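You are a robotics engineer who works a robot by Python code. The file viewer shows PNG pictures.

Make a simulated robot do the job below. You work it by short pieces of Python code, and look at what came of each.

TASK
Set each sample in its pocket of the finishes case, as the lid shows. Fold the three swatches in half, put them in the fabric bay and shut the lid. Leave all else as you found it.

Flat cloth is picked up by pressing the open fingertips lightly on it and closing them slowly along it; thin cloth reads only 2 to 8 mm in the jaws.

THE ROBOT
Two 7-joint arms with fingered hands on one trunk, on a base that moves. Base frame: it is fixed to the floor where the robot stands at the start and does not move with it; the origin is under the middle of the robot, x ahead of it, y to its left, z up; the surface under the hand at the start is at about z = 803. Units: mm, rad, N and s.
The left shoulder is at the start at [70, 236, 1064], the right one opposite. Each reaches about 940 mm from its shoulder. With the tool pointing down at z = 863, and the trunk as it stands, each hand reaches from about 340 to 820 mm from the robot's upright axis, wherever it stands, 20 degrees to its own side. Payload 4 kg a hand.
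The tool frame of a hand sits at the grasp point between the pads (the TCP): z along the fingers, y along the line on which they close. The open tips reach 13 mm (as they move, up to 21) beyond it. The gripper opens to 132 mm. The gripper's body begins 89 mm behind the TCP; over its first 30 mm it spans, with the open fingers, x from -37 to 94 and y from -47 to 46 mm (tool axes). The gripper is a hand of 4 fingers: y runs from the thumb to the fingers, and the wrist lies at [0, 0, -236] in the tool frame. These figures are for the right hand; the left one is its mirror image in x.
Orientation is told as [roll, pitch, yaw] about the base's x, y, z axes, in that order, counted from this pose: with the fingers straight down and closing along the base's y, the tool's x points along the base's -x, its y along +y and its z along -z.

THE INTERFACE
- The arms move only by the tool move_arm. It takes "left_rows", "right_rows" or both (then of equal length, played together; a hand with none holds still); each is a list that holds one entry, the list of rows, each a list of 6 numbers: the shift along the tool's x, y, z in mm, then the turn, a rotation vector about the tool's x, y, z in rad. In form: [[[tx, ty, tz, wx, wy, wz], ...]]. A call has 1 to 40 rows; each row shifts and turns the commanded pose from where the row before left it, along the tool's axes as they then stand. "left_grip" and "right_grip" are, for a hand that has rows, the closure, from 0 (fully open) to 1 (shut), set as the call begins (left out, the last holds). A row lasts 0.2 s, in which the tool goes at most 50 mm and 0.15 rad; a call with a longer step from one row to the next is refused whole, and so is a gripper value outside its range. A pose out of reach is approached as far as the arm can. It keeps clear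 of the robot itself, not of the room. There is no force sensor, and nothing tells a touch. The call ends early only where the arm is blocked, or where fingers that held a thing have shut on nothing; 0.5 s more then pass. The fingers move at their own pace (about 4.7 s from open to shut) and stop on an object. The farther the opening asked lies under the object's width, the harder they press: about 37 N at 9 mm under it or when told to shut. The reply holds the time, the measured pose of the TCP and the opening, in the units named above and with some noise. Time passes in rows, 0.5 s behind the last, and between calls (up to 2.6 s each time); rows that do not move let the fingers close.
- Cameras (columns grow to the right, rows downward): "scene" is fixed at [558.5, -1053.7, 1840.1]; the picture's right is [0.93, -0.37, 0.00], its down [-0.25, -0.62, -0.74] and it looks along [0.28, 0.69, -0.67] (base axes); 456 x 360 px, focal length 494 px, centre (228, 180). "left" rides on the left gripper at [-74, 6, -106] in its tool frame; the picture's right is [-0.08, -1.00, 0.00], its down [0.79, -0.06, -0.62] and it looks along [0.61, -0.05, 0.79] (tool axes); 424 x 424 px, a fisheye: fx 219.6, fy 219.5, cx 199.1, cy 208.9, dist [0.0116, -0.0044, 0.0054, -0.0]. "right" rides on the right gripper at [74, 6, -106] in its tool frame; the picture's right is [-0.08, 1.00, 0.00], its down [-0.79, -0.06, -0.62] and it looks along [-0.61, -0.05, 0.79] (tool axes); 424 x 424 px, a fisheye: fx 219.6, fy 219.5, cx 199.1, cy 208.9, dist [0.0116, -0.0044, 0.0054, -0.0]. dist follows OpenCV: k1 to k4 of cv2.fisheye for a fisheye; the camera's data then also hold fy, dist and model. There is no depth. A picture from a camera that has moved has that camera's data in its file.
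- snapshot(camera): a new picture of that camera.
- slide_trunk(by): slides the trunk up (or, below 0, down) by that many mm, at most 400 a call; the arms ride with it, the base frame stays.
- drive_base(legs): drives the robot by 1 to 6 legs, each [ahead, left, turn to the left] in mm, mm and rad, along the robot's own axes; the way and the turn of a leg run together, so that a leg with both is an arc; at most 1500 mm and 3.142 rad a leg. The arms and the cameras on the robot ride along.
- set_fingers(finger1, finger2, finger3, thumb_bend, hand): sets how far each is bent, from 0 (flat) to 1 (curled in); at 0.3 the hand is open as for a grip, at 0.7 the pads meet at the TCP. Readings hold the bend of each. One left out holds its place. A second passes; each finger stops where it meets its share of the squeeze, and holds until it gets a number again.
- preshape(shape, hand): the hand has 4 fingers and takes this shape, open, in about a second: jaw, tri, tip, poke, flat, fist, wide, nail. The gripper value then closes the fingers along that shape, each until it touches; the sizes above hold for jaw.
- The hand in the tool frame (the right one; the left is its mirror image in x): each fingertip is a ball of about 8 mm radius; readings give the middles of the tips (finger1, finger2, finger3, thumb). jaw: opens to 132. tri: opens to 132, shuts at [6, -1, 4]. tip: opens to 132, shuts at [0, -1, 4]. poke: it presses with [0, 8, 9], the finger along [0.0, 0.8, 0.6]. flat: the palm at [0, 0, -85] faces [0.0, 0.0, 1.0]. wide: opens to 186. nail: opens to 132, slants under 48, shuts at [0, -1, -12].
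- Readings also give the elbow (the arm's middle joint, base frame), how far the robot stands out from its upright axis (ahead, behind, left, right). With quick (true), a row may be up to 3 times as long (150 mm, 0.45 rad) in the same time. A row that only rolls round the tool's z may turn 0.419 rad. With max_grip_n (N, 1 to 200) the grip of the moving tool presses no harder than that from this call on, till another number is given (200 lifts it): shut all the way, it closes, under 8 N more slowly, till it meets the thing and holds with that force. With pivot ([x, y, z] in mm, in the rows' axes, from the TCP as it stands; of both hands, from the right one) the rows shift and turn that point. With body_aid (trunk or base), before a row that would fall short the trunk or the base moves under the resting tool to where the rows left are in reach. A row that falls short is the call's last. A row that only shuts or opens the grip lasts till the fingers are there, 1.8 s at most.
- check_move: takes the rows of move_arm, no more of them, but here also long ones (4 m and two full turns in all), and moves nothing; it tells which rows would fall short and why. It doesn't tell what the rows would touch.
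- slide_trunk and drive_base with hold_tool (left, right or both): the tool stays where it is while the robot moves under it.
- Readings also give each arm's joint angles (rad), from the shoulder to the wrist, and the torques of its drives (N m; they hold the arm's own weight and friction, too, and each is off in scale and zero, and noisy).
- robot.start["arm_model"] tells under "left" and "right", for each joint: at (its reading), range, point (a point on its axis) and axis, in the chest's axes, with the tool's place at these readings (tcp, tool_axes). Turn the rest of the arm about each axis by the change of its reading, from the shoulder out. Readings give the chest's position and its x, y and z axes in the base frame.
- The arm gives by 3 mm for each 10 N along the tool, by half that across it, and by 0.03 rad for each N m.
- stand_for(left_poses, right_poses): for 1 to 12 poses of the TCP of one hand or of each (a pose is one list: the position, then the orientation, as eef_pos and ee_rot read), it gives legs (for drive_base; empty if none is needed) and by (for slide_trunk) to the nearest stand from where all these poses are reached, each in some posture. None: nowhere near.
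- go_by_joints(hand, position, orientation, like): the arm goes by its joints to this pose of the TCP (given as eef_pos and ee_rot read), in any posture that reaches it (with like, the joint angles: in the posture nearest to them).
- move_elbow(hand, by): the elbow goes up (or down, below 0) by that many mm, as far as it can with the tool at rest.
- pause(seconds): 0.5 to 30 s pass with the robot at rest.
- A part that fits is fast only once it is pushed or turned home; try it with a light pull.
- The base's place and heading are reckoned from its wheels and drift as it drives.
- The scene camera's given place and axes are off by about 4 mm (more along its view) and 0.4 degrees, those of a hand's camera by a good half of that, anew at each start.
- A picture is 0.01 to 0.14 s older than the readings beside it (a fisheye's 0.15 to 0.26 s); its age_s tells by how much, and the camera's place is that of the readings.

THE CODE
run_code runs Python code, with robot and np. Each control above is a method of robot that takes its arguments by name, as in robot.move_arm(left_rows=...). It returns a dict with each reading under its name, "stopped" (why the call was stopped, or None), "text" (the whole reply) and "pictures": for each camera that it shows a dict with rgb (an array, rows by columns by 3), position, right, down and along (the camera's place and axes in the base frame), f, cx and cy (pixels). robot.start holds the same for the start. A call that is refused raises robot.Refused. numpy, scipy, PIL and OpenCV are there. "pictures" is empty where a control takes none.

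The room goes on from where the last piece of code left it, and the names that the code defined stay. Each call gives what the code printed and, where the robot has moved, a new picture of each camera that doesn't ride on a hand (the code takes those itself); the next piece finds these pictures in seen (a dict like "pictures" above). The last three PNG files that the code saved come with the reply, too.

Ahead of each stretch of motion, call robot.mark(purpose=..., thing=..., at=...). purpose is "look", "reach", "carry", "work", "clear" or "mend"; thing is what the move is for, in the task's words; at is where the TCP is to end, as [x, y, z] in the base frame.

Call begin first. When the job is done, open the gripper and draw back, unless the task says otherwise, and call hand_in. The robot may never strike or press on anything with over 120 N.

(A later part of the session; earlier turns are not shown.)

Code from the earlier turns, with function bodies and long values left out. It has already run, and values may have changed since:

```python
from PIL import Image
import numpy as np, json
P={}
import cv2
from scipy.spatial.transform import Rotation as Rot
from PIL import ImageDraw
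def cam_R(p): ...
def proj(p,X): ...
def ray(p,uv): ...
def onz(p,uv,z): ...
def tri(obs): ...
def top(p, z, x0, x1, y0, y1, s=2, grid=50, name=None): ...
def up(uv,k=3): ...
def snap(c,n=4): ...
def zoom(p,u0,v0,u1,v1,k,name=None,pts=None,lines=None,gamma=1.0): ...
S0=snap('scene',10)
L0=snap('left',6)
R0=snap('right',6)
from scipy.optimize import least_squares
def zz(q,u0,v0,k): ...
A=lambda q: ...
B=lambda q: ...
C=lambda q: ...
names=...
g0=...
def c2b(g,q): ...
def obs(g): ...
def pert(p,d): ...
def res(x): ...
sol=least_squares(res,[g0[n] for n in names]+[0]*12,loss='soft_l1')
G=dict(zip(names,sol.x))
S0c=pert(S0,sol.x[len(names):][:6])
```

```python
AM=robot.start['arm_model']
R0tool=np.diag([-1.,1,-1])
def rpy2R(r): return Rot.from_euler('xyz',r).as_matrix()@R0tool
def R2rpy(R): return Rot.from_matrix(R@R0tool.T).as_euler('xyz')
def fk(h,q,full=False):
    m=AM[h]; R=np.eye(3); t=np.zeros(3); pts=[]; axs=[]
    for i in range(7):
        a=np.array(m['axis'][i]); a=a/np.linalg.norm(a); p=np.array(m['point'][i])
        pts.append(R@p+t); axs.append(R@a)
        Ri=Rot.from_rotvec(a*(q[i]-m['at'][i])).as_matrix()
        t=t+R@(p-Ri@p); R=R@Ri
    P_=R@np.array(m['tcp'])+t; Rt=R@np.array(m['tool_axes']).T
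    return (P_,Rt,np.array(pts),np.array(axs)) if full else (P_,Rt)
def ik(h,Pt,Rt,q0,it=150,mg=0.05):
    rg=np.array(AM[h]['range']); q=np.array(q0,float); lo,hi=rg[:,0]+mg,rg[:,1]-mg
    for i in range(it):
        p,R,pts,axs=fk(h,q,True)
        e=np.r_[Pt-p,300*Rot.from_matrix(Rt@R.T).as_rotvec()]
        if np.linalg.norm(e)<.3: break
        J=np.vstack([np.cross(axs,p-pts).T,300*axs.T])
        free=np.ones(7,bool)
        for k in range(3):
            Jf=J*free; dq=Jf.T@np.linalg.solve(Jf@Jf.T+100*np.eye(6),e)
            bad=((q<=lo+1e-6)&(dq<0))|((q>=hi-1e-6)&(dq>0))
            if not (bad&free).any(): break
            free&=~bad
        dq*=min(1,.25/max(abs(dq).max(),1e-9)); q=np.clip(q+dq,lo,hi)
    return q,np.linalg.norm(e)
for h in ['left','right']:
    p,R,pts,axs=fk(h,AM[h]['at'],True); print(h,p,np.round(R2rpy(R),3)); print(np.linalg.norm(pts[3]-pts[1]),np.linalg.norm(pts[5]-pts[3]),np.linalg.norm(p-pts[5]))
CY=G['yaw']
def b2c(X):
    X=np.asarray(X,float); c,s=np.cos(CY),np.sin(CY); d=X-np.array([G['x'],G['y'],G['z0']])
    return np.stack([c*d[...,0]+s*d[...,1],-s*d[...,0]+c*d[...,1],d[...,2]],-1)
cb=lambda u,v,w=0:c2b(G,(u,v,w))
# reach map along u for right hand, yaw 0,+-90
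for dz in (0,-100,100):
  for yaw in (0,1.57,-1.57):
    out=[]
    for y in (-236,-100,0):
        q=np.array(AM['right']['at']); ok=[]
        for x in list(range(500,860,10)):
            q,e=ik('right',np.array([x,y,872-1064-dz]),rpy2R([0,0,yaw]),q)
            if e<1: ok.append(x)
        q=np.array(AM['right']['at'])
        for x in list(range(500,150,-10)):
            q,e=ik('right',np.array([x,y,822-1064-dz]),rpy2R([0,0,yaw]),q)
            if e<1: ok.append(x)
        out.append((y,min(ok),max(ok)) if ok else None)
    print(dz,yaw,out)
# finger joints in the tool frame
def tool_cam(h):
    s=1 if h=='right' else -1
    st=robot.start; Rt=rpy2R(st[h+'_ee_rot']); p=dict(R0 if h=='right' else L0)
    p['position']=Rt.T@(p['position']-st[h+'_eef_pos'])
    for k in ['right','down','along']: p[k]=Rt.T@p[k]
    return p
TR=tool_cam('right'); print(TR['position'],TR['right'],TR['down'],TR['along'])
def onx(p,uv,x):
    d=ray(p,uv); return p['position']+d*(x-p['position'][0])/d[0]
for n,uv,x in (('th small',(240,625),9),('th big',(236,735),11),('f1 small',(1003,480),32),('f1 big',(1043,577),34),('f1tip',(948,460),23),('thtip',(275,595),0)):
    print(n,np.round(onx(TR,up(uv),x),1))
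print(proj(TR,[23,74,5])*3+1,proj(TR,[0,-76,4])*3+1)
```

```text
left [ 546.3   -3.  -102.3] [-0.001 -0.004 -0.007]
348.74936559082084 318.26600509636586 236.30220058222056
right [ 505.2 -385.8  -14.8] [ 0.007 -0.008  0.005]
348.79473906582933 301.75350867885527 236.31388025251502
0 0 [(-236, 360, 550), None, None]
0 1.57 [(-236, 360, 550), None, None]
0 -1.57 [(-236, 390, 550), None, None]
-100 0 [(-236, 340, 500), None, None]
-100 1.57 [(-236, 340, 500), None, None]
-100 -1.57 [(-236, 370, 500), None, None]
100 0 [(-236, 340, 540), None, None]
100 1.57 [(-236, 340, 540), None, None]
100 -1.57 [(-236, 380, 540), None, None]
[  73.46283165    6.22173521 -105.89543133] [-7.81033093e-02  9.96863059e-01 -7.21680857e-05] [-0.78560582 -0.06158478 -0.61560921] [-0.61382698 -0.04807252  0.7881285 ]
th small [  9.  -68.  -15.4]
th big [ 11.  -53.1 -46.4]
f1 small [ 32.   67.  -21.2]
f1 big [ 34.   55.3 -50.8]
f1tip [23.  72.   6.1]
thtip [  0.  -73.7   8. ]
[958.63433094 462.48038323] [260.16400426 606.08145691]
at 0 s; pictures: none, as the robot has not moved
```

```python
ST=robot.start
def pose(h,st=None):
    st=st or ST
    return np.array(st[h+'_eef_pos'],float),rpy2R(st[h+'_ee_rot'])
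def rows_to(p0,R0_,targets):
    rows=[]
    for p,R in targets:
        rows.append(list(R0_.T@(np.array(p)-p0))+list(Rot.from_matrix(R0_.T@R).as_rotvec())); p0,R0_=np.array(p,float),R
    return [[float(v) for v in r] for r in rows]
p0,Rr=pose('right')
for tg in ([(600,-300,872),(650,-236,872),(700,-200,872),(740,-150,872),(770,-150,872)],[(450,-300,822),(380,-200,822),(340,-150,822),(300,-100,822)]):
    r=robot.check_move(right_rows=[rows_to(p0,Rr,[(t,rpy2R([0,0,0])) for t in tg])])
    print(r['text'])
print({k:v for k,v in r.items() if k not in('text','pictures')})
rng=np.random.default_rng(0)
rg=np.array(AM['right']['range'])
for tg in ((700,-200,872),(320,-150,822),(500,-100,822)):
    sols=[]
    for i in range(25):
        q,e=ik('right',np.array(tg)-[0,0,1064.],rpy2R([0,0,0]),rng.uniform(rg[:,0],rg[:,1]),it=80,mg=.01)
        if e<1: sols.append((q,fk('right',q,True)[2][3]))
    print(tg)
    for q,el in sorted(sols,key=lambda s:s[1][2]): print('  ',np.round(q,2),np.round(el))
```

```text
right hand would fall short: row 2, 3, 4, 5 (row 2: joint 2, 5 at its end (1 is at the shoulder); short by 61.0 mm and 0.0 rad; another posture of the arm reaches the last pose; with body_aid the robot looks for a place from which the rows are in reach)
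right fingertips at the last pose, as now bent (base frame): [[746.0, -75.0, 868.0], [769.0, -75.0, 868.0], [792.0, -75.0, 868.0], [769.0, -224.0, 869.0]]
right hand would fall short: row 4 (row 4: joint 1, 2, 4 at its end (1 is at the shoulder); short by 32.0 mm and 0.0 rad; the last pose is in reach with the trunk moved by -100.0 mm; with body_aid the robot looks for a place from which the rows are in reach)
right fingertips at the last pose, as now bent (base frame): [[276.0, -25.0, 818.0], [299.0, -25.0, 818.0], [322.0, -25.0, 818.0], [299.0, -174.0, 819.0]]
{'stopped': None, 'right hand would fall short': 'row 4 (row 4: joint 1, 2, 4 at its end (1 is at the shoulder); short by 32.0 mm and 0.0 rad; the last pose is in reach with the trunk moved by -100.0 mm; with body_aid the robot looks for a place from which the rows are in reach)', 'right fingertips at the last pose, as now bent (base frame)': [[276.0, -25.0, 818.0], [299.0, -25.0, 818.0], [322.0, -25.0, 818.0], [299.0, -174.0, 819.0]]}
(700, -200, 872)
   [ 1.9   0.02 -2.41  0.53 -1.45  0.88  0.43] [ 403. -218.   92.]
   [ 1.93 -0.13  2.46  0.6   1.4   0.88  2.76] [ 400. -207.  100.]
   [ 1.99 -0.15  2.56  0.74  1.24  0.94  2.6 ] [ 392. -198.  119.]
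   [ 2.01  0.06 -2.56  0.8  -1.16  0.97  0.72] [ 391. -237.  127.]
(320, -150, 822)
(500, -100, 822)
   [ 1.87  0.45 -1.76  1.8  -1.46  0.26  1.34] [ 379. -357.   93.]
   [ 1.88  0.45 -1.77  1.8  -1.45  0.26  1.34] [ 379. -357.   95.]
   [ 1.95  0.44 -1.87  1.82 -1.36  0.31  1.36] [ 373. -353.  116.]
   [ 2.07  0.4  -2.03  1.84 -1.2   0.38  1.41] [ 363. -342.  149.]
at 0 s; pictures: scene
```

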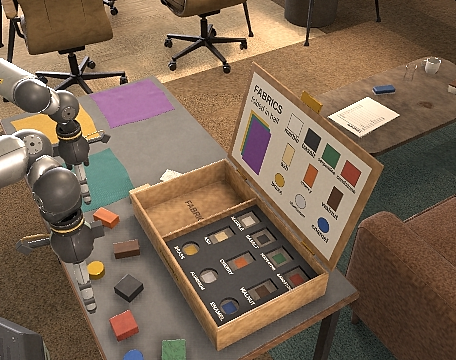

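```python
_AX={h:np.array(AM[h]['axis'])/np.linalg.norm(AM[h]['axis'],axis=1)[:,None] for h in AM}
_PT={h:np.array(AM[h]['point']) for h in AM}
def _K(a): return np.array([[0,-a[2],a[1]],[a[2],0,-a[0]],[-a[1],a[0],0]])
_KK={h:[_K(a) for a in _AX[h]] for h in AM}
def fkN(h,Q):
    N=len(Q); R=np.tile(np.eye(3),(N,1,1)); t=np.zeros((N,3)); pts=np.zeros((N,7,3)); axs=np.zeros((N,7,3))
    for i in range(7):
        p=_PT[h][i]; pts[:,i]=R@p+t; axs[:,i]=R@_AX[h][i]; K=_KK[h][i]; d=Q[:,i]-AM[h]['at'][i]
        Ri=np.eye(3)+np.sin(d)[:,None,None]*K+(1-np.cos(d))[:,None,None]*(K@K)
        t=t+np.einsum('nij,nj->ni',R,p-Ri@p); R=R@Ri
    return R@np.array(AM[h]['tcp'])+t,R@np.array(AM[h]['tool_axes']).T,pts,axs
def ikN(h,Pt,Rt,Q0,it=60,mg=0.03):
    rg=np.array(AM[h]['range']); Q=np.array(Q0,float); lo,hi=rg[:,0]+mg,rg[:,1]-mg; Q=np.clip(Q,lo,hi)
    for i in range(it):
        p,R,pts,axs=fkN(h,Q)
        e=np.concatenate([Pt-p,300*Rot.from_matrix(Rt@R.transpose(0,2,1)).as_rotvec()],1)
        J=np.concatenate([np.cross(axs,p[:,None]-pts),300*axs],2).transpose(0,2,1)
        free=np.ones(Q.shape,bool)
        for k in range(3):
            Jf=J*free[:,None]; dq=np.einsum('nij,ni->nj',Jf,np.linalg.solve(Jf@Jf.transpose(0,2,1)+60*np.eye(6),e[...,None])[...,0])
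            free&=~(((Q<=lo+1e-6)&(dq<0))|((Q>=hi-1e-6)&(dq>0)))
        dq*=np.minimum(1,.25/np.maximum(abs(dq).max(1),1e-9))[:,None]; Q=np.clip(Q+dq,lo,hi)
    return Q,np.linalg.norm(e,axis=1)
seeds={'A':AM['right']['at'],'B':[2.1,.3,-2.1,1.4,-1.2,.6,1.0],'C':[.5,.3,0,1.3,0,-1.6,0]}
xs=np.arange(200,820,20); ys=np.arange(100,-601,-50)
X,Y=np.meshgrid(xs,ys)
for fam,dzs in (('A',(-300,-150,0,150)),('B',(-200,-100,0,100)),('C',(150,250,350))):
    out=[]
    for dz in dzs:
        ok=np.ones(X.shape,bool)
        for z in (820,920):
            Pt=np.stack([X.ravel(),Y.ravel(),np.full(X.size,z-1064.-dz)],1)
            Q,e=ikN('right',Pt,np.tile(rpy2R([0,0,0]),(X.size,1,1)),np.tile(seeds[fam],(X.size,1)))
            ok&=(e<1.5).reshape(X.shape)
        out.append([''.join('#' if v else '.' for v in row) for row in ok])
    print(fam,dzs,'x 200..800')
    for j,y in enumerate(ys): print('%5d'%y,'  '.join(o[j] for o in out))
```

```text
A (-300, -150, 0, 150) x 200..800
  100 ...............................  ...............................  ...............................  ...............................
   50 ...............................  ...............................  ...............................  ...............................
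    0 ...............................  ...............................  ...............................  ...............................
  -50 ...............................  ...............................  ...............................  ...............................
 -100 ...............................  ...............................  ...............................  ...............................
 -150 ...............................  .....###.......................  .......######..................  ...............................
 -200 ...............................  ......####.....................  ........########...............  ...............................
 -250 ...............................  ......######...................  ........##########.............  ........#######................
 -300 ...............................  .....#######...................  .......#############...........  .......##########..............
 -350 ...............................  ....#########..................  .......##############..........  ......############.............
 -400 ...............................  ....#########..................  .....################..........  .....##############............
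 -450 ...............................  .....#######...................  ...##################..........  ..#################............
 -500 ...............................  ......######...................  #####################..........  ###################............
 -550 ...............................  .......####....................  ####################...........  ###################............
 -600 ...............................  ......####.....................  ###################............  #################..............
B (-200, -100, 0, 100) x 200..800
  100 #################..............  ###################............  #####################..........  #####################..........
   50 #################..............  #####################..........  #######################........  #######################........
    0 ##################.............  #####################..........  .#######################.......  .########################......
  -50 ##################.............  ...###################.........  ....####################.......  ....#####################......
 -100 ..################.............  .....#################.........  ......###################......  ......####################.....
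 -150 .......###########.............  ......#################........  .......##################......  .......###################.....
 -200 ...........######..............  .......################........  ........#################......  ........##################.....
 -250 ............##.................  .......###############.........  ........#################......  ........##################.....
 -300 ...............................  ..........###########..........  .......##################......  .......###################.....
 -350 ...............................  ..............#####............  .........###############.......  .......###################.....
 -400 ...............................  ...............................  .............##########........  ..........###############......
 -450 ...............................  ...............................  ................######.........  ............############.......
 -500 ...............................  ...............................  ...............................  .............##########........
 -550 ...............................  ...............................  ...............................  ..............########.........
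 -600 ...............................  ...............................  ...............................  ..............######...........
C (150, 250, 350) x 200..800
  100 ...............................  ................####...........  ###################............
   50 .......................#.......  ..................######.......  #####################..........
    0 ........................##.....  ...................######......  ######################.........
  -50 .........................##....  ....................######.....  #######################........
 -100 .........................###...  .....................#####.....  ########################.......
 -150 ..........................##...  .....................######....  ########################.......
 -200 ..........................##...  ......................#####....  ########################.......
 -250 ..........................##...  ......................#####....  ########################.......
 -300 ..........................##...  ......................#####....  ########################.......
 -350 .........................###...  .....................#####.....  ########################.......
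 -400 .........................##....  ....................######.....  #######################........
 -450 ........................###....  ....................#####......  #######################........
 -500 .......................###.....  ..................######.......  #####################..........
 -550 ......................###......  .................######........  ####################...........
 -600 ....................###........  ...............######..........  ##################.............
at 0 s; pictures: none, as the robot has not moved
```

```python
p0,Rl=pose('left')
for yaw in (0,1.57,3.1,-1.0):
  for y in (-100,0,120,240,340):
    r=robot.check_move(left_rows=[rows_to(p0,Rl,[((600,y,900),rpy2R([0,0,yaw]))]+[((x,y,875),rpy2R([0,0,yaw])) for x in range(640,801,10)])])
    a=r.get('left hand would fall short')
    r=robot.check_move(left_rows=[rows_to(p0,Rl,[((450,y,900),rpy2R([0,0,yaw]))]+[((x,y,822),rpy2R([0,0,yaw])) for x in range(400,219,-10)])])
    b=r.get('left hand would fall short')
    import re
    f=lambda s:(int(re.search(r'row (\d+)',s).group(1)),s[s.index('(')+1:][:55]) if s else (99,'')
    fa,fb=f(a),f(b)
    print(yaw,y,'max',640+10*(fa[0]-3),fa[1],'| min',400-10*(fb[0]-3),fb[1])
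print(np.round(onz(L0,up((490,655)),300)),np.round(onz(L0,up((637,655)),300)),np.round(onz(L0,up((415,630)),300)),np.round(onz(L0,up((720,620)),300)))
for uv in ((770,85),(925,95),(815,50),(945,55)): print([np.round(onz(R0,up(uv),z)) for z in (100,200,300)])
```

```text
0 -100 max 620 row 1: the arm would meet the robot's body; short by 4. | min -560 
0 0 max 680 row 7: joint 3 at its end (1 is at the shoulder); short | min -560 
0 120 max 700 row 9: joint 3 at its end (1 is at the shoulder); short | min 320 row 11: joint 4, 5 at its end (1 is at the shoulder); s
0 240 max 710 row 10: joint 3 at its end (1 is at the shoulder); shor | min 350 row 8: joint 4 at its end (1 is at the shoulder); short
0 340 max 700 row 9: joint 3, 5 at its end (1 is at the shoulder); sh | min 330 row 10: joint 4, 5 at its end (1 is at the shoulder); s
1.57 -100 max 620 row 1: the arm would meet the robot's body; short by 3. | min -560 
1.57 0 max 680 row 7: joint 3 at its end (1 is at the shoulder); short | min -560 
1.57 120 max 700 row 9: joint 3 at its end (1 is at the shoulder); short | min 320 row 11: joint 4, 5 at its end (1 is at the shoulder); s
1.57 240 max 710 row 10: joint 3 at its end (1 is at the shoulder); shor | min 350 row 8: joint 4 at its end (1 is at the shoulder); short
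1.57 340 max 700 row 9: joint 3 at its end (1 is at the shoulder); short | min 330 row 10: joint 4, 5 at its end (1 is at the shoulder); s
3.1 -100 max 620 row 1: the arm would meet the robot's body; short by 3. | min 240 row 19: the arm would meet the robot's body; short by 8
3.1 0 max 680 row 7: joint 3 at its end (1 is at the shoulder); short | min 240 row 19: the arm would meet the robot's body; short by 8
3.1 120 max 700 row 9: joint 3 at its end (1 is at the shoulder); short | min 320 row 11: joint 4, 5 at its end (1 is at the shoulder); s
3.1 240 max 710 row 10: joint 3 at its end (1 is at the shoulder); shor | min 350 row 8: joint 4 at its end (1 is at the shoulder); short
3.1 340 max 700 row 9: joint 3 at its end (1 is at the shoulder); short | min 330 row 10: joint 4, 5 at its end (1 is at the shoulder); s
-1.0 -100 max 620 row 1: the arm would meet the robot's body; short by 10 | min -560 
-1.0 0 max 680 row 7: joint 3, 7 at its end (1 is at the shoulder); sh | min -560 
-1.0 120 max 670 row 6: joint 3, 7 at its end (1 is at the shoulder); sh | min 320 row 11: joint 4, 5 at its end (1 is at the shoulder); s
-1.0 240 max 620 row 1: joint 3, 7 at its end (1 is at the shoulder); sh | min 350 row 8: joint 4 at its end (1 is at the shoulder); short
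-1.0 340 max 620 row 1: joint 3, 7 at its end (1 is at the shoulder); sh | min 420 row 1: joint 3, 7 at its end (1 is at the shoulder); sh
[-40. 123. 300.] [ -24. -102.  300.] [  1. 238. 300.] [  52. -218.  300.]
[array([ 279., -112.,  100.]), array([ 294., -138.,  200.]), array([ 309., -163.,  300.])]
[array([266., 140., 100.]), array([283.,  90., 200.]), array([299.,  40., 300.])]
[array([215., -40., 100.]), array([237., -73., 200.]), array([ 258., -106.,  300.])]
[array([191., 176., 100.]), array([215., 123., 200.]), array([238.,  70., 300.])]
at 0 s; pictures: scene
```

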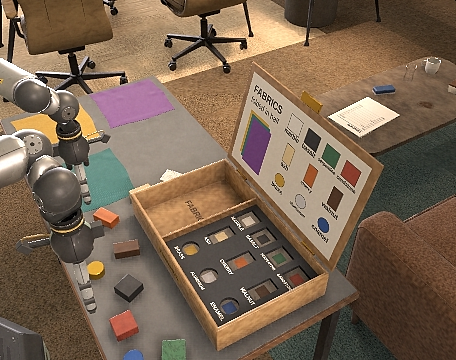

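```python
from scipy.ndimage import map_coordinates, gaussian_filter
def prep(p):
    if '_f' not in p: p['_f']=np.stack([gaussian_filter(np.sqrt(p['rgb'][...,c]/255.),.6) for c in range(3)],-1)
    return p['_f']
def samp(p,uv):
    f=prep(p); return np.stack([map_coordinates(f[...,c],[uv[...,1],uv[...,0]],order=3,mode='nearest',prefilter=False) for c in range(3)],-1)
def seg(a,b,n,m=.12):
    a,b=np.array(a,float),np.array(b,float); s=np.linspace(m,1-m,n)[:,None]; return a+(b-a)*s,np.tile((b-a)/np.linalg.norm(b-a),(n,1))
def box_edges(x,y,zt,yaw,l,w,h,cam,n=7,toponly=False):
    # returns points, tangents (fixed count), visibility
    c,s=np.cos(yaw),np.sin(yaw); K=[np.array([x+c*a*l/2-s*b*w/2,y+s*a*l/2+c*b*w/2,zt]) for a,b in((1,1),(-1,1),(-1,-1),(1,-1))]
    dz=np.array([0,0,h]); Pp=[];T=[];V=[]; vis=[]
    for i in range(4):
        m=(K[i]+K[(i+1)%4])/2; nrm=m-[x,y,zt]; nrm/=np.linalg.norm(nrm); d=cam-m; vis.append(nrm@d/np.linalg.norm(d))
    for i in range(4):
        a,b=K[i],K[(i+1)%4]
        for (pa,pb,nn,v) in ((a,b,n,vis[i]<0 or vis[i]>.2),(a-dz,b-dz,n,vis[i]>.2 and not toponly),(a,a-dz,3,(max(vis[i],vis[i-1])>.2 and min(vis[i],vis[i-1])<0) and not toponly)):
            q,t=seg(pa,pb,nn,.12 if nn>3 else .25); Pp.append(q);T.append(t);V+=[v]*nn
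    return np.concatenate(Pp),np.concatenate(T),np.array(V)
def disc_edges(x,y,zt,d,h,cam,n=28,toponly=False):
    a=np.arange(n)*2*np.pi/n; nr=np.stack([np.cos(a),np.sin(a),0*a],1); q=np.array([x,y,zt])+nr*d/2; t=np.stack([-np.sin(a),np.cos(a),0*a],1)
    dd=cam-q; v=(nr*dd).sum(1)/np.linalg.norm(dd,axis=1)
    return np.concatenate([q,q-[0,0,h]]),np.concatenate([t,t]),np.concatenate([(v<0)|(v>.2),(v>.2)&(not toponly)])
def find_edges(p,Pp,T,V,rad):
    uv=proj(p,Pp); t=proj(p,Pp+T)-uv; t/=np.linalg.norm(t,axis=1)[:,None]; n=np.stack([-t[:,1],t[:,0]],1)
    s=np.arange(-rad-.5,rad+.51,.125)
    I=np.mean([samp(p,uv[:,None]+n[:,None]*s[None,:,None]+o*t[:,None]) for o in(-.7,0,.7)],0)
    g=np.linalg.norm(I[:,8:]-I[:,:-8],axis=2); sc=s[4:-4]
    k=(g*(1-.25*(sc/rad)**2)).argmax(1)
    ok=V&(k>0)&(k<len(sc)-1)&(g.max(1)>.018)&(uv>2).all(1)&(uv[:,0]<p['rgb'].shape[1]-3)&(uv[:,1]<p['rgb'].shape[0]-3)
    if 'mask' in p:
        e=np.clip(np.round(uv).astype(int),0,423); ok&=~p['mask'][e[:,1],e[:,0]]
    # refine to true local max
    for i in np.where(ok)[0]:
        j=k[i]
        while j+1<len(sc) and g[i,j+1]>g[i,j]: j+=1
        while j>0 and g[i,j-1]>g[i,j]: j-=1
        k[i]=j
    return uv+n*sc[k][:,None],n,ok
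def efit(model,x0,prior=None,rads=(4,3,2,1.5),sig=.35):
    # model(x) -> list of (cam, P, T, V)
    x=np.array(x0,float)
    for rad in rads:
        M=[find_edges(p,Pp,T,V,rad) for p,Pp,T,V in model(x)]
        def r(x):
            o=[(((proj(p,Pp)-e)*n).sum(1)/sig)[ok] for (p,Pp,T,V),(e,n,ok) in zip(model(x),M)]
            return np.concatenate(o+([np.atleast_1d(prior(x))] if prior else []))
        s=least_squares(r,x,loss='cauchy' if rad<3.5 else 'soft_l1',f_scale=1.5,x_scale='jac'); x=s.x
    return x,int(sum(m[2].sum() for m in M)),float(np.median(abs(s.fun))*sig)
def show(items,name,k=6,pad=14,box=None):
    ims=[]
    for p,Pp,T,V in items:
        uv=proj(p,Pp[V]); u0,v0=(uv.min(0)-pad).astype(int); u1,v1=(uv.max(0)+pad).astype(int)
        if box: u0,v0,u1,v1=box
        im=zoom(p,u0,v0,u1,v1,k); d=ImageDraw.Draw(im)
        for q in uv: x,y=(q+.5-[u0,v0])*k; d.ellipse([x-1.5,y-1.5,x+1.5,y+1.5],fill=(0,255,0))
        ims.append(im)
    W=1500; x=y=hh=0; pos=[]
    for im in ims:
        if x+im.width>W and x>0: x=0;y+=hh;hh=0
        pos.append((x,y)); x+=im.width; hh=max(hh,im.height)
    o=Image.new('RGB',(max(p[0]+im.width for p,im in zip(pos,ims)),y+hh))
    for im,q in zip(ims,pos): o.paste(im,q)
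    o.save(name)
ZT=803
items=[]
for nm,p,x0 in (('cherry',L0,(588,-22,-.95,63,32,24)),('walnut',L0,(614,-154,-.07,63,32,24)),('basalt',L0,(592,-275,.65,48,48,24)),('sandstone',R0,(565,-377,.09,48,48,24)),('basalt',R0,(598,-277,.6,48,48,24)),('serp',R0,(658,-488,-.25,48,48,24))):
    md=lambda x,p=p:[(p,)+box_edges(x[0],x[1],ZT+x[5],x[2],x[3],x[4],x[5],p['position'])]
    x,n,e=efit(md,x0,rads=(5,4,3,2,1.5)); print(nm,np.round(x,2),n,round(e,2)); items+=md(x)
for nm,p,x0 in (('alu',L0,(499,-41,43,24)),('brass',L0,(524,-193,43,24)),('brass',R0,(531,-193,43,24)),('enamel',R0,(561,-473,43,24)),('alu',R0,(504,-40,43,24))):
    md=lambda x,p=p:[(p,)+disc_edges(x[0],x[1],ZT+x[3],x[2],x[3],p['position'])]
    x,n,e=efit(md,x0,rads=(5,4,3,2,1.5)); print(nm,np.round(x,2),n,round(e,2)); items+=md(x)
show(items,'a.png',k=5,pad=8)
```

```text
cherry [613.38  -7.58  -0.92  15.84   0.   202.68] 33 0.01
walnut [ 6.1321e+02 -1.5617e+02 -1.7000e-01  6.4420e+01  3.6210e+01  2.2510e+01] 41 0.11
basalt [ 5.8913e+02 -2.7814e+02  5.6000e-01  4.9830e+01  5.0450e+01  2.4840e+01] 46 0.04
sandstone [ 5.7321e+02 -3.7745e+02  1.4000e-01  5.5090e+01  5.6070e+01  3.4000e-01] 41 0.1
basalt [ 5.9966e+02 -2.7788e+02  5.6000e-01  5.1810e+01  5.3360e+01  2.3880e+01] 40 0.12
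serp [ 7.0199e+02 -3.8105e+02 -2.9000e-01  5.5060e+01  2.9024e+02  1.6000e-01] 28 0.28
alu [496.33 -42.24  44.35  19.71] 31 0.1
brass [ 523.58 -194.14   43.01   20.29] 37 0.12
brass [ 532.86 -191.12   44.17   20.68] 33 0.13
enamel [ 564.47 -473.72   43.46   20.78] 31 0.11
alu [502.3  -45.    43.34  28.93] 37 0.14
at 0 s; pictures: a.png
```

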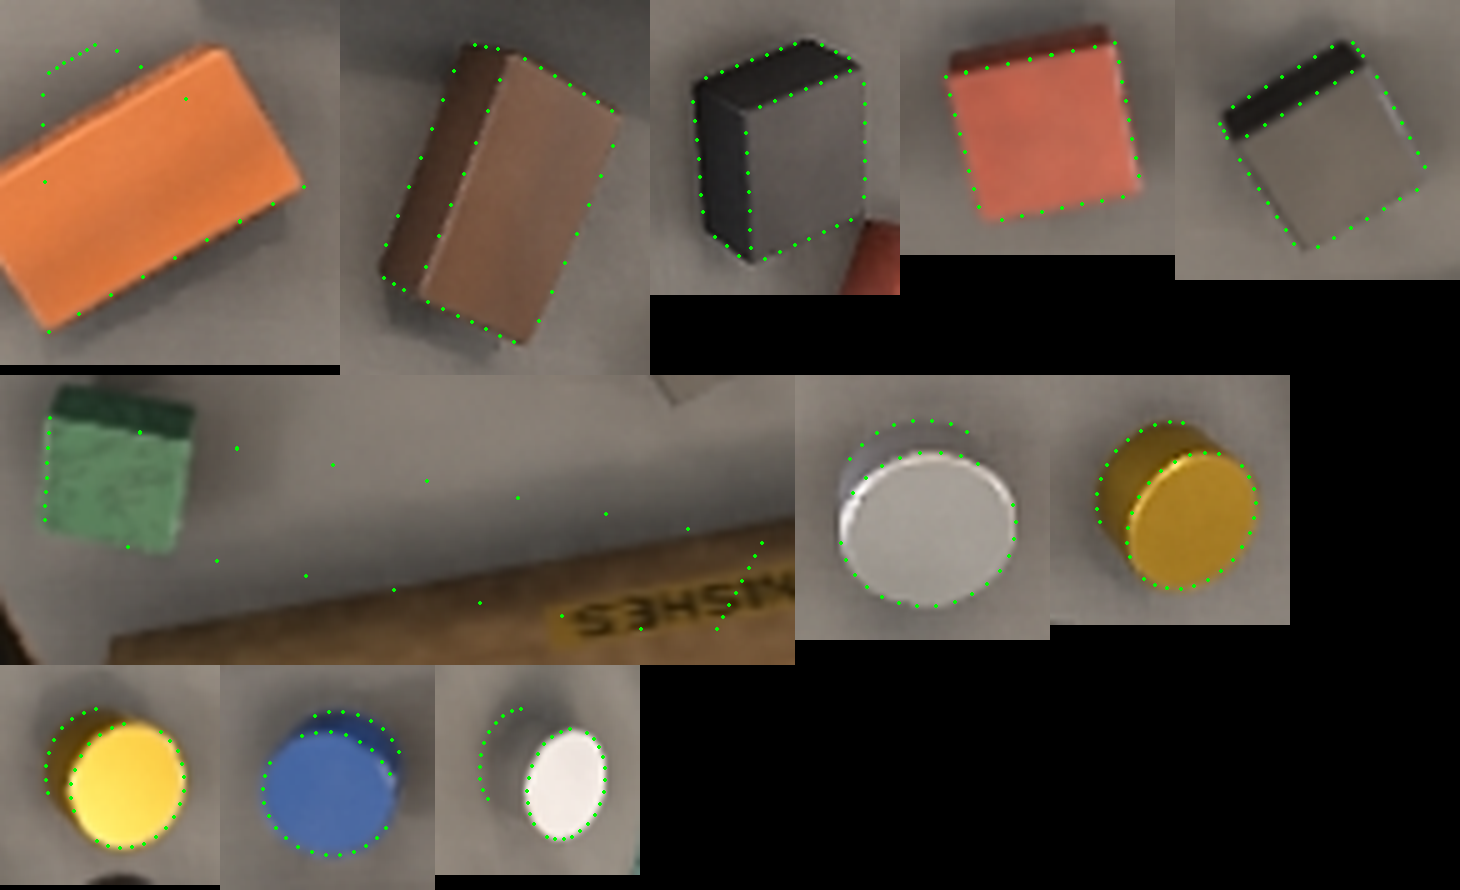

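```python
items=[]
for nm,p,x0 in (('cherry',L0,(585,-24,-.92,65,35,22)),('walnut',L0,(613,-156,-.17,65,35,22)),('basalt',L0,(589,-278,.56,50,50,23)),('sandstone',R0,(566,-378,.14,51,51,23)),('basalt',R0,(599,-278,.56,51,51,23)),('serp',R0,(658,-488,-.25,51,51,23)),('cherry',R0,(595,-22,-.92,65,35,22)),
     ('sandstone',S0c,(566,-378,.14,51,51,23)),('basalt',S0c,(596,-278,.56,51,51,23)),('walnut',S0c,(618,-156,-.17,65,35,22)),('cherry',S0c,(592,-24,-.92,65,35,22))):
    md=lambda x,p=p:[(p,)+box_edges(x[0],x[1],ZT+x[5],x[2],x[3],x[4],x[5],p['position'])]
    x,n,e=efit(md,x0,prior=lambda x:(x-x0)/[5,5,.1,1.5,1.5,1.5],rads=(2.5,2,1.5)); print(nm,np.round(x,2),n,round(e,2)); items+=md(x)
show(items,'a.png',k=6,pad=8)
# reach maps, left hand, posture B
gx=np.arange(180,781,10); gy=np.arange(-200,561,10); GX,GY=np.meshgrid(gx,gy,indexing='ij')
RM={}
for dz in (0,60,120):
    for z in (828,875,935):
        Pt=np.stack([GX.ravel(),GY.ravel(),np.full(GX.size,z-1064.-dz)],1)
        Q,e=ikN('left',Pt,np.tile(rpy2R([0,0,1.5]),(GX.size,1,1)),np.tile([2.1,.3,-2.1,1.4,-1.2,.6,-.3],(GX.size,1)),it=70,mg=.02)
        RM[dz,z]=(e<1.5).reshape(GX.shape)
for dz in (0,60,120):
    ok=RM[dz,828]&RM[dz,875]&RM[dz,935]
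    print(dz,[(int(y),int(gx[ok[:,j]].min()),int(gx[ok[:,j]].max())) for j,y in enumerate(gy) if y%50==0 and ok[:,j].any()])
```

```text
cherry [586.53 -21.97  -0.92  65.79  34.89  22.14] 21 0.03
walnut [ 6.1324e+02 -1.5616e+02 -1.7000e-01  6.4410e+01  3.6200e+01  2.2490e+01] 41 0.11
basalt [ 5.8915e+02 -2.7818e+02  5.6000e-01  4.9820e+01  5.0480e+01  2.4790e+01] 46 0.06
sandstone [ 5.6406e+02 -3.7793e+02  1.4000e-01  5.1300e+01  5.2120e+01  2.3960e+01] 41 0.12
basalt [ 5.9965e+02 -2.7789e+02  5.7000e-01  5.1720e+01  5.3280e+01  2.3950e+01] 40 0.12
serp [ 6.5272e+02 -4.8711e+02 -2.9000e-01  5.1300e+01  5.1010e+01  2.3740e+01] 31 0.17
cherry [594.6  -15.43  -0.92  66.51  36.08  24.44] 48 0.08
sandstone [ 5.6303e+02 -3.7857e+02  1.4000e-01  5.0880e+01  5.2590e+01  2.4860e+01] 31 0.12
basalt [ 5.9836e+02 -2.7971e+02  5.6000e-01  5.0090e+01  4.9500e+01  2.4220e+01] 48 0.11
walnut [ 6.2129e+02 -1.5493e+02 -1.2000e-01  6.4890e+01  3.3610e+01  2.3860e+01] 31 0.19
cherry [593.96 -18.02  -0.94  65.88  35.27  23.89] 46 0.12
0 [(-200, 290, 420), (-150, 180, 520), (-100, 180, 590), (-50, 180, 630), (0, 220, 650), (50, 280, 660), (100, 310, 670), (150, 330, 680), (200, 350, 680), (250, 350, 680), (300, 340, 680), (350, 370, 660), (400, 450, 650), (450, 510, 620)]
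60 [(-200, 320, 430), (-150, 210, 530), (-100, 180, 600), (-50, 180, 650), (0, 210, 670), (50, 280, 680), (100, 310, 690), (150, 330, 700), (200, 350, 700), (250, 350, 700), (300, 340, 700), (350, 350, 690), (400, 420, 680), (450, 460, 660), (500, 490, 640), (550, 510, 610)]
120 [(-200, 340, 420), (-150, 220, 540), (-100, 180, 600), (-50, 180, 650), (0, 210, 680), (50, 280, 690), (100, 310, 700), (150, 330, 710), (200, 350, 710), (250, 350, 710), (300, 340, 710), (350, 330, 700), (400, 390, 690), (450, 420, 670), (500, 450, 650), (550, 460, 630)]
at 0 s; pictures: a.png
```

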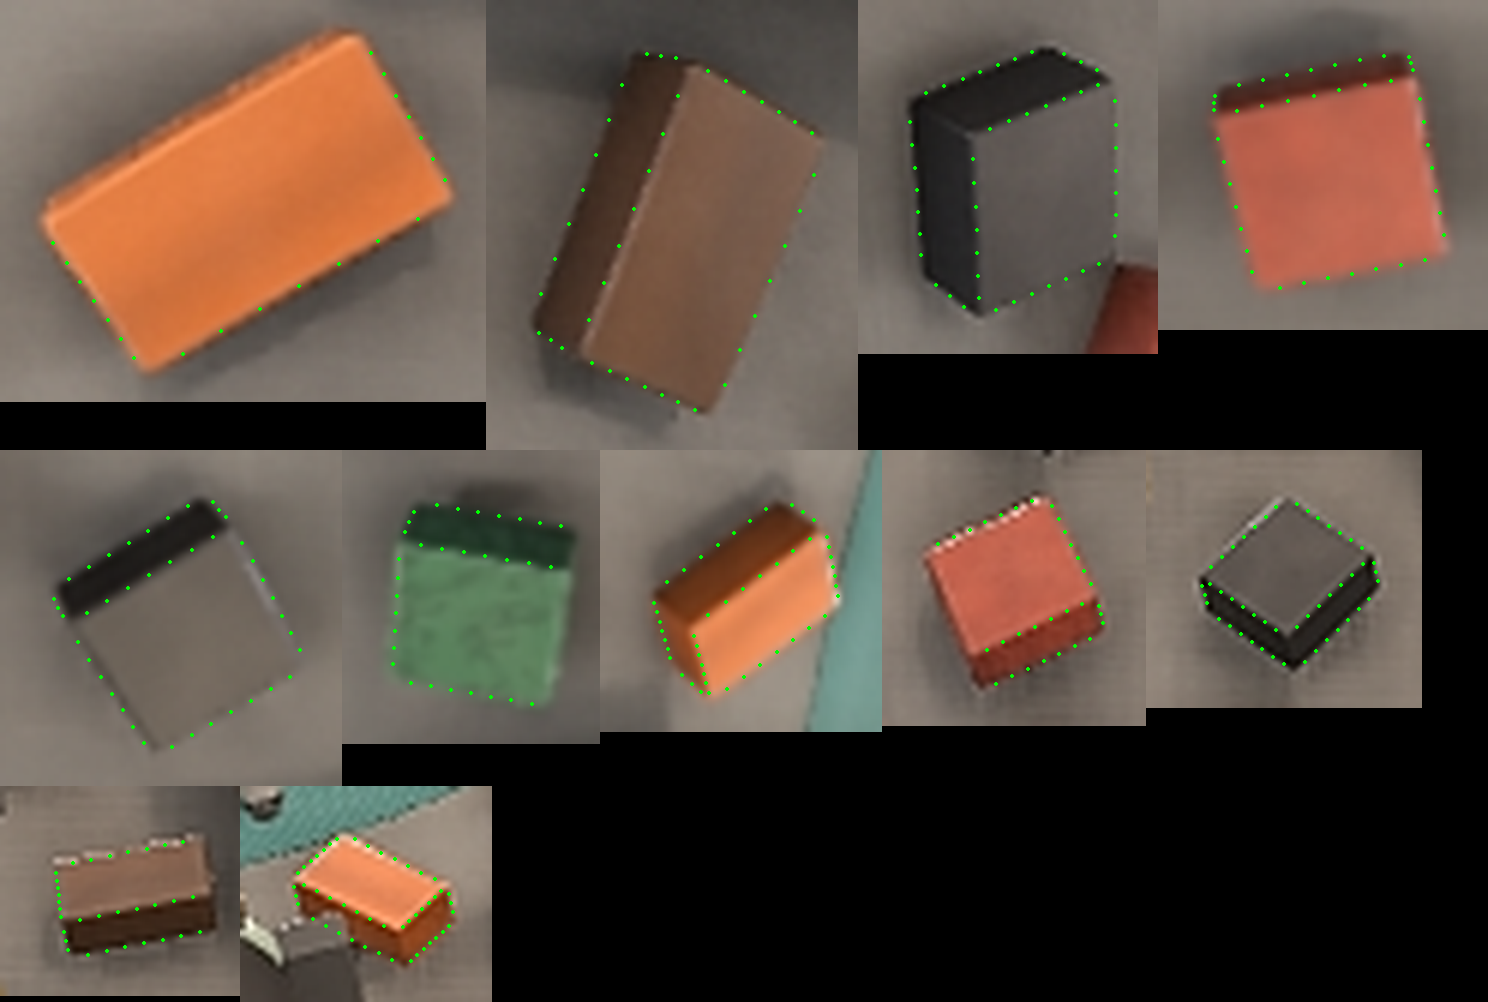

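```python
from scipy.ndimage import binary_erosion, distance_transform_edt
for q in ((288,175),(243,233),(372,203)): X=onz(S0c,A(q),827); print('marble corner',np.round(X),np.round(b2c(X)))
for q in ((62,305),(165,262),(180,273)): X=onz(S0c,A(q),827); print('ash corner',np.round(X),np.round(b2c(X)))
for q in ((462,58),(566,44)): X=onz(L0,up(q),827); print('ash corner L',np.round(X),np.round(b2c(X)))
SB=dict(cherry=(592,-20),walnut=(618,-155),basalt=(596,-278),sandstone=(563,-378),serpentine=(652,-487),enamel=(563,-474),brass=(529,-192),aluminium=(501,-41),ash=(706,38),marble=(797,58))
SC={k:b2c([v[0],v[1],803])[:2] for k,v in SB.items()}
PK=dict(sandstone=(G['ur'],G['v4']),serpentine=(G['ur'],G['v4']+G['dv4']),basalt=(G['ur'],G['v4']+2*G['dv4']),marble=(G['ur'],G['v4']+3*G['dv4']),walnut=(G['um'],G['v3']),cherry=(G['um'],G['v3']+100),ash=(G['um'],G['v3']+200),enamel=(G['uf'],G['v3']),aluminium=(G['uf'],G['v3']+100),brass=(G['uf'],G['v3']+200))
print({k:np.round(v) for k,v in SC.items()})
dz=120
okp=RM[dz,828]&RM[dz,875]&RM[dz,935]&(GX>=270)&(GY>=-80); okq=RM[dz,875]&RM[dz,935]&(GY>=-80)
Dp=distance_transform_edt(okp)*10-5; Dq=distance_transform_edt(okq)*10-5
def marg(D,pt,s,h):
    d=np.array(pt)-s[:2]; c,sn=np.cos(s[2]),np.sin(s[2]); x=c*d[0]+sn*d[1]; y=(-sn*d[0]+c*d[1])*(1 if h=='left' else -1)
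    i,j=int(round((x-180)/10)),int(round((y+200)/10))
    return D[i,j] if 0<=i<D.shape[0] and 0<=j<D.shape[1] else -5
res_=[]
for ub in range(-600,-415,10):
    for vb in range(-100,500,20):
        for th in (-.3,-.15,0,.15,.3):
            s=np.array([ub,vb,th]); jb={}
            for k in SC:
                for h in ('left','right'):
                    m=min(marg(Dp,SC[k],s,h),marg(Dq,PK[k],s,h))
                    if m>=10 and m>jb.get(k,('',0))[1]: jb[k]=(h[0],m)
            res_.append((len(jb),min([v[1] for v in jb.values()] or [0]),tuple(s),jb))
res_.sort(key=lambda r:(-r[0],-r[1]))
seen_sets=set()
for r in res_:
    ks=frozenset(r[3])
    if any(ks<=s for s in seen_sets): continue
    seen_sets.add(ks); print(r[0],r[2],{k:v[0]+str(int(v[1])) for k,v in r[3].items()})
    if len(seen_sets)>14: break
```

```text
marble corner [815. 107. 827.] [156. 604.  24.]
marble corner [781.  72. 827.] [117. 574.  24.]
marble corner [849.  70. 827.] [185. 562.  24.]
ash corner [683.  54. 827.] [ 17. 569.  24.]
ash corner [738.  66. 827.] [ 74. 573.  24.]
ash corner [743.  55. 827.] [ 78. 562.  24.]
ash corner L [671.  48. 827.] [  5. 566.  24.]
ash corner L [676.  15. 827.] [  6. 532.  24.]
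{'cherry': array([-83., 509.]), 'walnut': array([-76., 372.]), 'basalt': array([-115.,  253.]), 'sandstone': array([-162.,  159.]), 'serpentine': array([-89.,  38.]), 'enamel': array([-176.,   64.]), 'brass': array([-169.,  348.]), 'aluminium': array([-176.,  501.]), 'ash': array([ 38., 551.]), 'marble': array([131., 558.])}
6 (np.float64(-460.0), np.float64(0.0), np.float64(0.3)) {'cherry': 'l36', 'sandstone': 'r25', 'enamel': 'r25', 'brass': 'l35', 'aluminium': 'l36', 'ash': 'l35'}
6 (np.float64(-520.0), np.float64(340.0), np.float64(0.3)) {'cherry': 'r55', 'walnut': 'r97', 'basalt': 'r15', 'brass': 'r26', 'aluminium': 'r35', 'ash': 'r45'}
6 (np.float64(-460.0), np.float64(-60.0), np.float64(0.3)) {'cherry': 'l36', 'walnut': 'l15', 'enamel': 'r45', 'brass': 'l62', 'aluminium': 'l17', 'ash': 'l17'}
6 (np.float64(-460.0), np.float64(40.0), np.float64(0.3)) {'cherry': 'l15', 'sandstone': 'r35', 'serpentine': 'r15', 'brass': 'l25', 'aluminium': 'l45', 'ash': 'l36'}
5 (np.float64(-470.0), np.float64(380.0), np.float64(0.3)) {'cherry': 'r75', 'walnut': 'r45', 'aluminium': 'r55', 'ash': 'r75', 'marble': 'r48'}
5 (np.float64(-420.0), np.float64(360.0), np.float64(-0.15)) {'walnut': 'r25', 'basalt': 'r15', 'serpentine': 'r15', 'ash': 'l75', 'marble': 'l15'}
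4 (np.float64(-510.0), np.float64(260.0), np.float64(0.3)) {'walnut': 'r105', 'basalt': 'r15', 'serpentine': 'r15', 'brass': 'r79'}
4 (np.float64(-480.0), np.float64(140.0), np.float64(-0.15)) {'walnut': 'l23', 'enamel': 'l45', 'ash': 'l15', 'marble': 'l15'}
4 (np.float64(-470.0), np.float64(80.0), np.float64(-0.15)) {'walnut': 'l17', 'serpentine': 'l15', 'enamel': 'r25', 'marble': 'l35'}
4 (np.float64(-460.0), np.float64(120.0), np.float64(0.3)) {'basalt': 'r15', 'sandstone': 'r23', 'brass': 'l15', 'ash': 'l23'}
4 (np.float64(-450.0), np.float64(40.0), np.float64(0.15)) {'cherry': 'l31', 'walnut': 'l15', 'sandstone': 'r15', 'ash': 'l77'}
4 (np.int64(-450), np.int64(300), np.int64(0)) {'walnut': 'r15', 'serpentine': 'r15', 'brass': 'r15', 'ash': 'l45'}
4 (np.float64(-440.0), np.float64(80.0), np.float64(0.3)) {'basalt': 'r15', 'sandstone': 'r25', 'aluminium': 'l15', 'ash': 'l53'}
4 (np.int64(-440), np.int64(160), np.int64(0)) {'cherry': 'l23', 'sandstone': 'r15', 'ash': 'l81', 'marble': 'l15'}
4 (np.int64(-430), np.int64(160), np.int64(0)) {'cherry': 'l17', 'serpentine': 'r15', 'ash': 'l73', 'marble': 'l25'}
at 0 s; pictures: none, as the robot has not moved
```

```python
for uv in ((505,268),(1102,200)): X=onz(R0,up(uv),0); print('leg foot',np.round(X),np.round(b2c(X)))
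SC['marble']=np.array([151,568.]); SC['ash']=np.array([42,549.])
leg=b2c(onz(R0,up((505,268)),0))[:2]
res_=[]
for ub in range(-600,-425,10):
    for vb in range(0,560,20):
        if np.hypot(ub-leg[0],vb-leg[1])<390: continue
        for th in (-.3,-.2,-.1,0,.1,.2,.3,.4,.5,.6):
            s=np.array([ub,vb,th]); jb={}
            for k in SC:
                for h in ('left','right'):
                    m=min(marg(Dp,SC[k],s,h),marg(Dq,PK[k],s,h))
                    if m>=10 and m>jb.get(k,('',0))[1]: jb[k]=(h[0],m)
            if len(jb)>=3: res_.append((tuple(s),jb))
K=list(SC); Mx=np.array([[r[1].get(k,('',0))[1] for k in K] for r in res_]); print(Mx.shape)
out=[]
for i in range(len(Mx)):
    m=np.maximum(Mx[i],Mx).min(1)
    for j in np.where(m>=10)[0]:
        if j>i: out.append((m[j],i,j))
print(len(out))
def cost(i,j): 
    a,b=np.array(res_[i][0]),np.array(res_[j][0]); return np.hypot(*(a-b)[:2])+400*abs(a[2]-b[2])
out.sort(key=lambda o:(-round(o[0]/5),cost(o[1],o[2])))
for m,i,j in out[:8]:
    print(round(m),round(cost(i,j)))
    for q in (i,j): print('    ',np.round(res_[q][0],2),{k:v[0]+str(int(v[1])) for k,v in res_[q][1].items()})
```

```text
leg foot [ 563. -539.    0.] [-185.   -0. -803.]
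leg foot [376. 600.   0.] [-209. 1153. -803.]
(1553, 10)
0
at 0 s; pictures: none, as the robot has not moved
```

```python
import itertools
stands=np.array([(ub,vb,th) for ub in range(-580,-425,10) for vb in range(60,500,20) for th in (-.2,-.1,0,.1,.2,.3,.4,.5) if np.hypot(ub-leg[0],vb-leg[1])>=380])
HS=('left','right')
Mp=np.array([[[marg(Dp,SC[k],s,h) for h in HS] for k in K] for s in stands]); Mq=np.array([[[marg(Dq,PK[k],s,h) for h in HS] for k in K] for s in stands])
s0=np.array([-670,611,-.142]); Mp0=np.array([[marg(Dp,SC[k],s0,h) for h in HS] for k in K]); print(dict(zip(K,Mp0.round().tolist())))
def search(th):
    p=Mp>=th; q=Mq>=th; p0=Mp0>=th; full=(p&q).any(2); out=[]
    for i in range(len(stands)):
        miss=~(full[i]|full)   # for each j
        for j in np.where(miss.sum(1)<=4)[0]:
            ms=np.where(miss[j])[0]
            opts=[[(0,h) for h in (0,1) if p0[k,h] and q[i,k,h]]+[(1,h) for h in (0,1) if p[i,k,h] and q[j,k,h]] for k in ms]
            for c in itertools.product(*opts):
                if len(set(c))==len(c):
                    a,b=stands[i],stands[j]
                    out.append((np.hypot(*(a-b)[:2])+400*abs(a[2]-b[2])+100*len(ms)+np.hypot(*(a-s0)[:2])+300*abs(a[2]-s0[2]),i,j,[(K[k],cc) for k,cc in zip(ms,c)])); break
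    return sorted(out,key=lambda o:o[0])
for th in (12,20):
    out=search(th); print(th,len(out))
    for c,i,j,ex in out[:4]:
        print(round(c),ex)
        for s in (i,j): print('    ',np.round(stands[s],2),{k:HS[h][0]+str(int(min(Mp[s,n,h],Mq[s,n,h]))) for n,k in enumerate(K) for h in (0,1) if min(Mp[s,n,h],Mq[s,n,h])>=th})
```

```text
{'cherry': [59.0, 80.0], 'walnut': [-5.0, 93.0], 'basalt': [-5.0, 115.0], 'sandstone': [-5.0, 121.0], 'serpentine': [-5.0, 5.0], 'enamel': [-5.0, 89.0], 'brass': [-5.0, 185.0], 'aluminium': [45.0, 125.0], 'ash': [-5.0, -5.0], 'marble': [-5.0, -5.0]}
12 24
615 [('cherry', (0, 1)), ('sandstone', (1, 1))]
     [-5.0e+02  4.6e+02 -1.0e-01] {'walnut': 'r17', 'enamel': 'r17', 'brass': 'r36', 'aluminium': 'r15'}
     [-4.3e+02  3.0e+02 -1.0e-01] {'basalt': 'r15', 'serpentine': 'r15', 'ash': 'l89', 'marble': 'l15'}
620 [('sandstone', (1, 1)), ('enamel', (0, 1))]
     [-5.0e+02  4.8e+02 -1.0e-01] {'cherry': 'r15', 'walnut': 'r15', 'brass': 'r26', 'aluminium': 'r35'}
     [-4.3e+02  3.0e+02 -1.0e-01] {'basalt': 'r15', 'serpentine': 'r15', 'ash': 'l89', 'marble': 'l15'}
625 [('sandstone', (1, 1)), ('enamel', (0, 1))]
     [-4.9e+02  4.8e+02 -1.0e-01] {'cherry': 'r15', 'walnut': 'r25', 'brass': 'r17', 'aluminium': 'r35'}
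     [-4.3e+02  3.0e+02 -1.0e-01] {'basalt': 'r15', 'serpentine': 'r15', 'ash': 'l89', 'marble': 'l15'}
676 [('sandstone', (1, 1)), ('enamel', (0, 1))]
     [-520.  440.    0.] {'cherry': 'r15', 'walnut': 'r17', 'brass': 'r39', 'aluminium': 'r25'}
     [-4.3e+02  3.0e+02 -1.0e-01] {'basalt': 'r15', 'serpentine': 'r15', 'ash': 'l89', 'marble': 'l15'}
20 0
at 0 s; pictures: none, as the robot has not moved
```

```python
for dz in (180,240,300):
    for z in (828,875,935):
        Pt=np.stack([GX.ravel(),GY.ravel(),np.full(GX.size,z-1064.-dz)],1)
        Q,e=ikN('left',Pt,np.tile(rpy2R([0,0,1.5]),(GX.size,1,1)),np.tile([1.9,.3,-2.1,1.4,-1.2,.6,-.3],(GX.size,1)),it=70,mg=.02)
        RM[dz,z]=(e<1.5).reshape(GX.shape)
    ok=RM[dz,828]&RM[dz,875]&RM[dz,935]
    print(dz,[(int(y),int(gx[ok[:,j]].min()),int(gx[ok[:,j]].max())) for j,y in enumerate(gy) if y%50==0 and ok[:,j].any()])
    ok=RM[dz,875]&RM[dz,935]
    print('   ',[(int(y),int(gx[ok[:,j]].min()),int(gx[ok[:,j]].max())) for j,y in enumerate(gy) if y%50==0 and ok[:,j].any()])
```

```text
180 [(-200, 340, 400), (-150, 220, 530), (-100, 180, 590), (-50, 180, 640), (0, 200, 670), (50, 260, 680), (100, 300, 700), (150, 320, 710), (200, 340, 710), (250, 340, 710), (300, 330, 710), (350, 310, 700), (400, 280, 690), (450, 230, 680), (500, 180, 660), (550, 180, 640)]
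    [(-200, 340, 410), (-150, 220, 540), (-100, 180, 600), (-50, 180, 650), (0, 200, 670), (50, 260, 690), (100, 300, 700), (150, 320, 710), (200, 340, 720), (250, 340, 720), (300, 330, 710), (350, 310, 710), (400, 280, 700), (450, 230, 680), (500, 180, 660), (550, 180, 640)]
240 [(-200, 340, 380), (-150, 220, 510), (-100, 180, 570), (-50, 180, 620), (0, 180, 650), (50, 230, 670), (100, 270, 680), (150, 300, 690), (200, 310, 700), (250, 310, 700), (300, 310, 700), (350, 290, 690), (400, 250, 680), (450, 190, 670), (500, 180, 650), (550, 180, 620)]
    [(-200, 340, 390), (-150, 220, 530), (-100, 180, 590), (-50, 180, 640), (0, 180, 660), (50, 230, 680), (100, 270, 690), (150, 300, 700), (200, 310, 710), (250, 310, 710), (300, 310, 710), (350, 290, 700), (400, 250, 690), (450, 190, 680), (500, 180, 660), (550, 180, 630)]
300 [(-200, 340, 370), (-150, 210, 510), (-100, 180, 540), (-50, 180, 600), (0, 180, 630), (50, 180, 650), (100, 220, 660), (150, 250, 670), (200, 270, 680), (250, 270, 680), (300, 260, 680), (350, 240, 670), (400, 190, 660), (450, 180, 650), (500, 180, 630), (550, 180, 600)]
    [(-200, 340, 380), (-150, 210, 510), (-100, 180, 570), (-50, 180, 620), (0, 180, 650), (50, 180, 660), (100, 220, 680), (150, 250, 690), (200, 270, 690), (250, 270, 700), (300, 260, 690), (350, 240, 690), (400, 190, 680), (450, 180, 660), (500, 180, 640), (550, 180, 620)]
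at 0 s; pictures: none, as the robot has not moved
```

```python
np.set_printoptions(suppress=True,linewidth=160)
for dz in (240,300):
    okp=RM[dz,828]&RM[dz,875]&RM[dz,935]&(GX>=250)&(GY>=-80); okq=RM[dz,875]&RM[dz,935]&(GY>=-80)
    Dp=distance_transform_edt(okp)*10-5; Dq=distance_transform_edt(okq)*10-5
    Mp=np.array([[[marg(Dp,SC[k],s,h) for h in HS] for k in K] for s in stands]); Mq=np.array([[[marg(Dq,PK[k],s,h) for h in HS] for k in K] for s in stands])
    Mp0=np.array([[marg(Dp,SC[k],s0,h) for h in HS] for k in K])
    M=np.minimum(Mp,Mq).max(2); i=M.min(1).argmax(); print('dz',dz,'single',stands[i],M[i])
    best=[]
    for i in range(len(stands)):
        m=np.maximum(M[i],M).min(1)
        for j in np.where(m>=10)[0]:
            a,b=stands[i],stands[j]; best.append((-round(m[j]/5),np.hypot(*(a-b)[:2])+400*abs(a[2]-b[2])+np.hypot(*(a-s0)[:2])+300*abs(a[2]-s0[2]),i,j))
    for m,c,i,j in sorted(best)[:3]:
        print('pair',m,round(c))
        for s in (i,j): print('    ',np.round(stands[s],2),{k+HS[h][0].upper():int(min(Mp[s,n,h],Mq[s,n,h])) for n,k in enumerate(K) for h in (0,1) if min(Mp[s,n,h],Mq[s,n,h])>=5})
    for th in (20,):
        out=search(th); print(th,len(out))
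        for c,i,j,ex in out[:3]:
            print(round(c),ex)
            for s in (i,j): print('    ',np.round(stands[s],2),{k+HS[h][0].upper():int(min(Mp[s,n,h],Mq[s,n,h])) for n,k in enumerate(K) for h in (0,1) if min(Mp[s,n,h],Mq[s,n,h])>=th})
```

```text
dz 240 single [-580.    60.    -0.2] [15.         -5.         -5.         -5.         -5.         71.15773106 62.08203932 65.         -5.         -5.        ]
20 221
865 [('sandstone', (1, 1)), ('enamel', (0, 1))]
     [-430.   300.    -0.2] {'ashL': 106, 'marbleL': 26}
     [-480.   380.     0.2] {'cherryR': 35, 'walnutR': 111, 'basaltR': 25, 'serpentineR': 35, 'brassR': 31, 'aluminiumR': 25, 'ashR': 25}
882 [('sandstone', (1, 1)), ('enamel', (0, 1))]
     [-430.   300.    -0.2] {'ashL': 106, 'marbleL': 26}
     [-490.   340.     0.3] {'cherryR': 45, 'walnutR': 120, 'basaltR': 25, 'serpentineR': 37, 'brassR': 39, 'aluminiumR': 25, 'ashR': 45}
891 [('sandstone', (1, 1)), ('enamel', (0, 1))]
     [-430.   300.    -0.2] {'ashL': 106, 'marbleL': 26}
     [-500.   340.     0.3] {'cherryR': 45, 'walnutR': 125, 'basaltR': 35, 'serpentineR': 35, 'brassR': 48, 'aluminiumR': 25, 'ashR': 37}
dz 300 single [-580.    60.    -0.2] [  5.  -5.  -5.  -5.  -5.  55. 105.  65.  -5.  -5.]
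pair -3 682
     [-500.   460.     0.3] {'cherryR': 106, 'basaltR': 17, 'serpentineR': 17, 'brassR': 15, 'aluminiumR': 75, 'ashR': 106, 'marbleR': 15}
     [-530.   180.     0.4] {'walnutR': 85, 'sandstoneR': 15, 'serpentineR': 5, 'enamelR': 15, 'brassR': 75}
pair -3 689
     [-500.   480.     0.3] {'cherryR': 106, 'basaltR': 17, 'serpentineR': 15, 'brassR': 15, 'aluminiumR': 75, 'ashR': 112, 'marbleR': 15}
     [-530.   180.     0.4] {'walnutR': 85, 'sandstoneR': 15, 'serpentineR': 5, 'enamelR': 15, 'brassR': 75}
pair -3 690
     [-490.   460.     0.3] {'cherryR': 115, 'basaltR': 26, 'serpentineR': 15, 'brassR': 5, 'aluminiumR': 65, 'ashR': 118, 'marbleR': 23}
     [-530.   180.     0.4] {'walnutR': 85, 'sandstoneR': 15, 'serpentineR': 5, 'enamelR': 15, 'brassR': 75}
20 4009
479 [('sandstone', (1, 1))]
     [-540.   480.     0.2] {'cherryR': 45, 'walnutR': 25, 'enamelR': 25, 'brassR': 75, 'aluminiumR': 115, 'ashR': 45}
     [-450.   460.     0.2] {'cherryR': 105, 'walnutR': 89, 'basaltR': 25, 'serpentineR': 25, 'aluminiumR': 35, 'ashR': 95, 'marbleR': 23}
480 [('sandstone', (1, 1))]
     [-490.   480.     0.1] {'cherryR': 71, 'walnutR': 48, 'enamelR': 25, 'brassR': 53, 'aluminiumR': 65, 'ashR': 65}
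     [-450.   460.     0.2] {'cherryR': 105, 'walnutR': 89, 'basaltR': 25, 'serpentineR': 25, 'aluminiumR': 35, 'ashR': 95, 'marbleR': 23}
481 [('sandstone', (1, 1))]
     [-500.   480.     0.1] {'cherryR': 58, 'walnutR': 36, 'enamelR': 35, 'brassR': 62, 'aluminiumR': 75, 'ashR': 65}
     [-450.   460.     0.2] {'cherryR': 105, 'walnutR': 89, 'basaltR': 25, 'serpentineR': 25, 'aluminiumR': 35, 'ashR': 95, 'marbleR': 23}
at 0 s; pictures: none, as the robot has not moved
```

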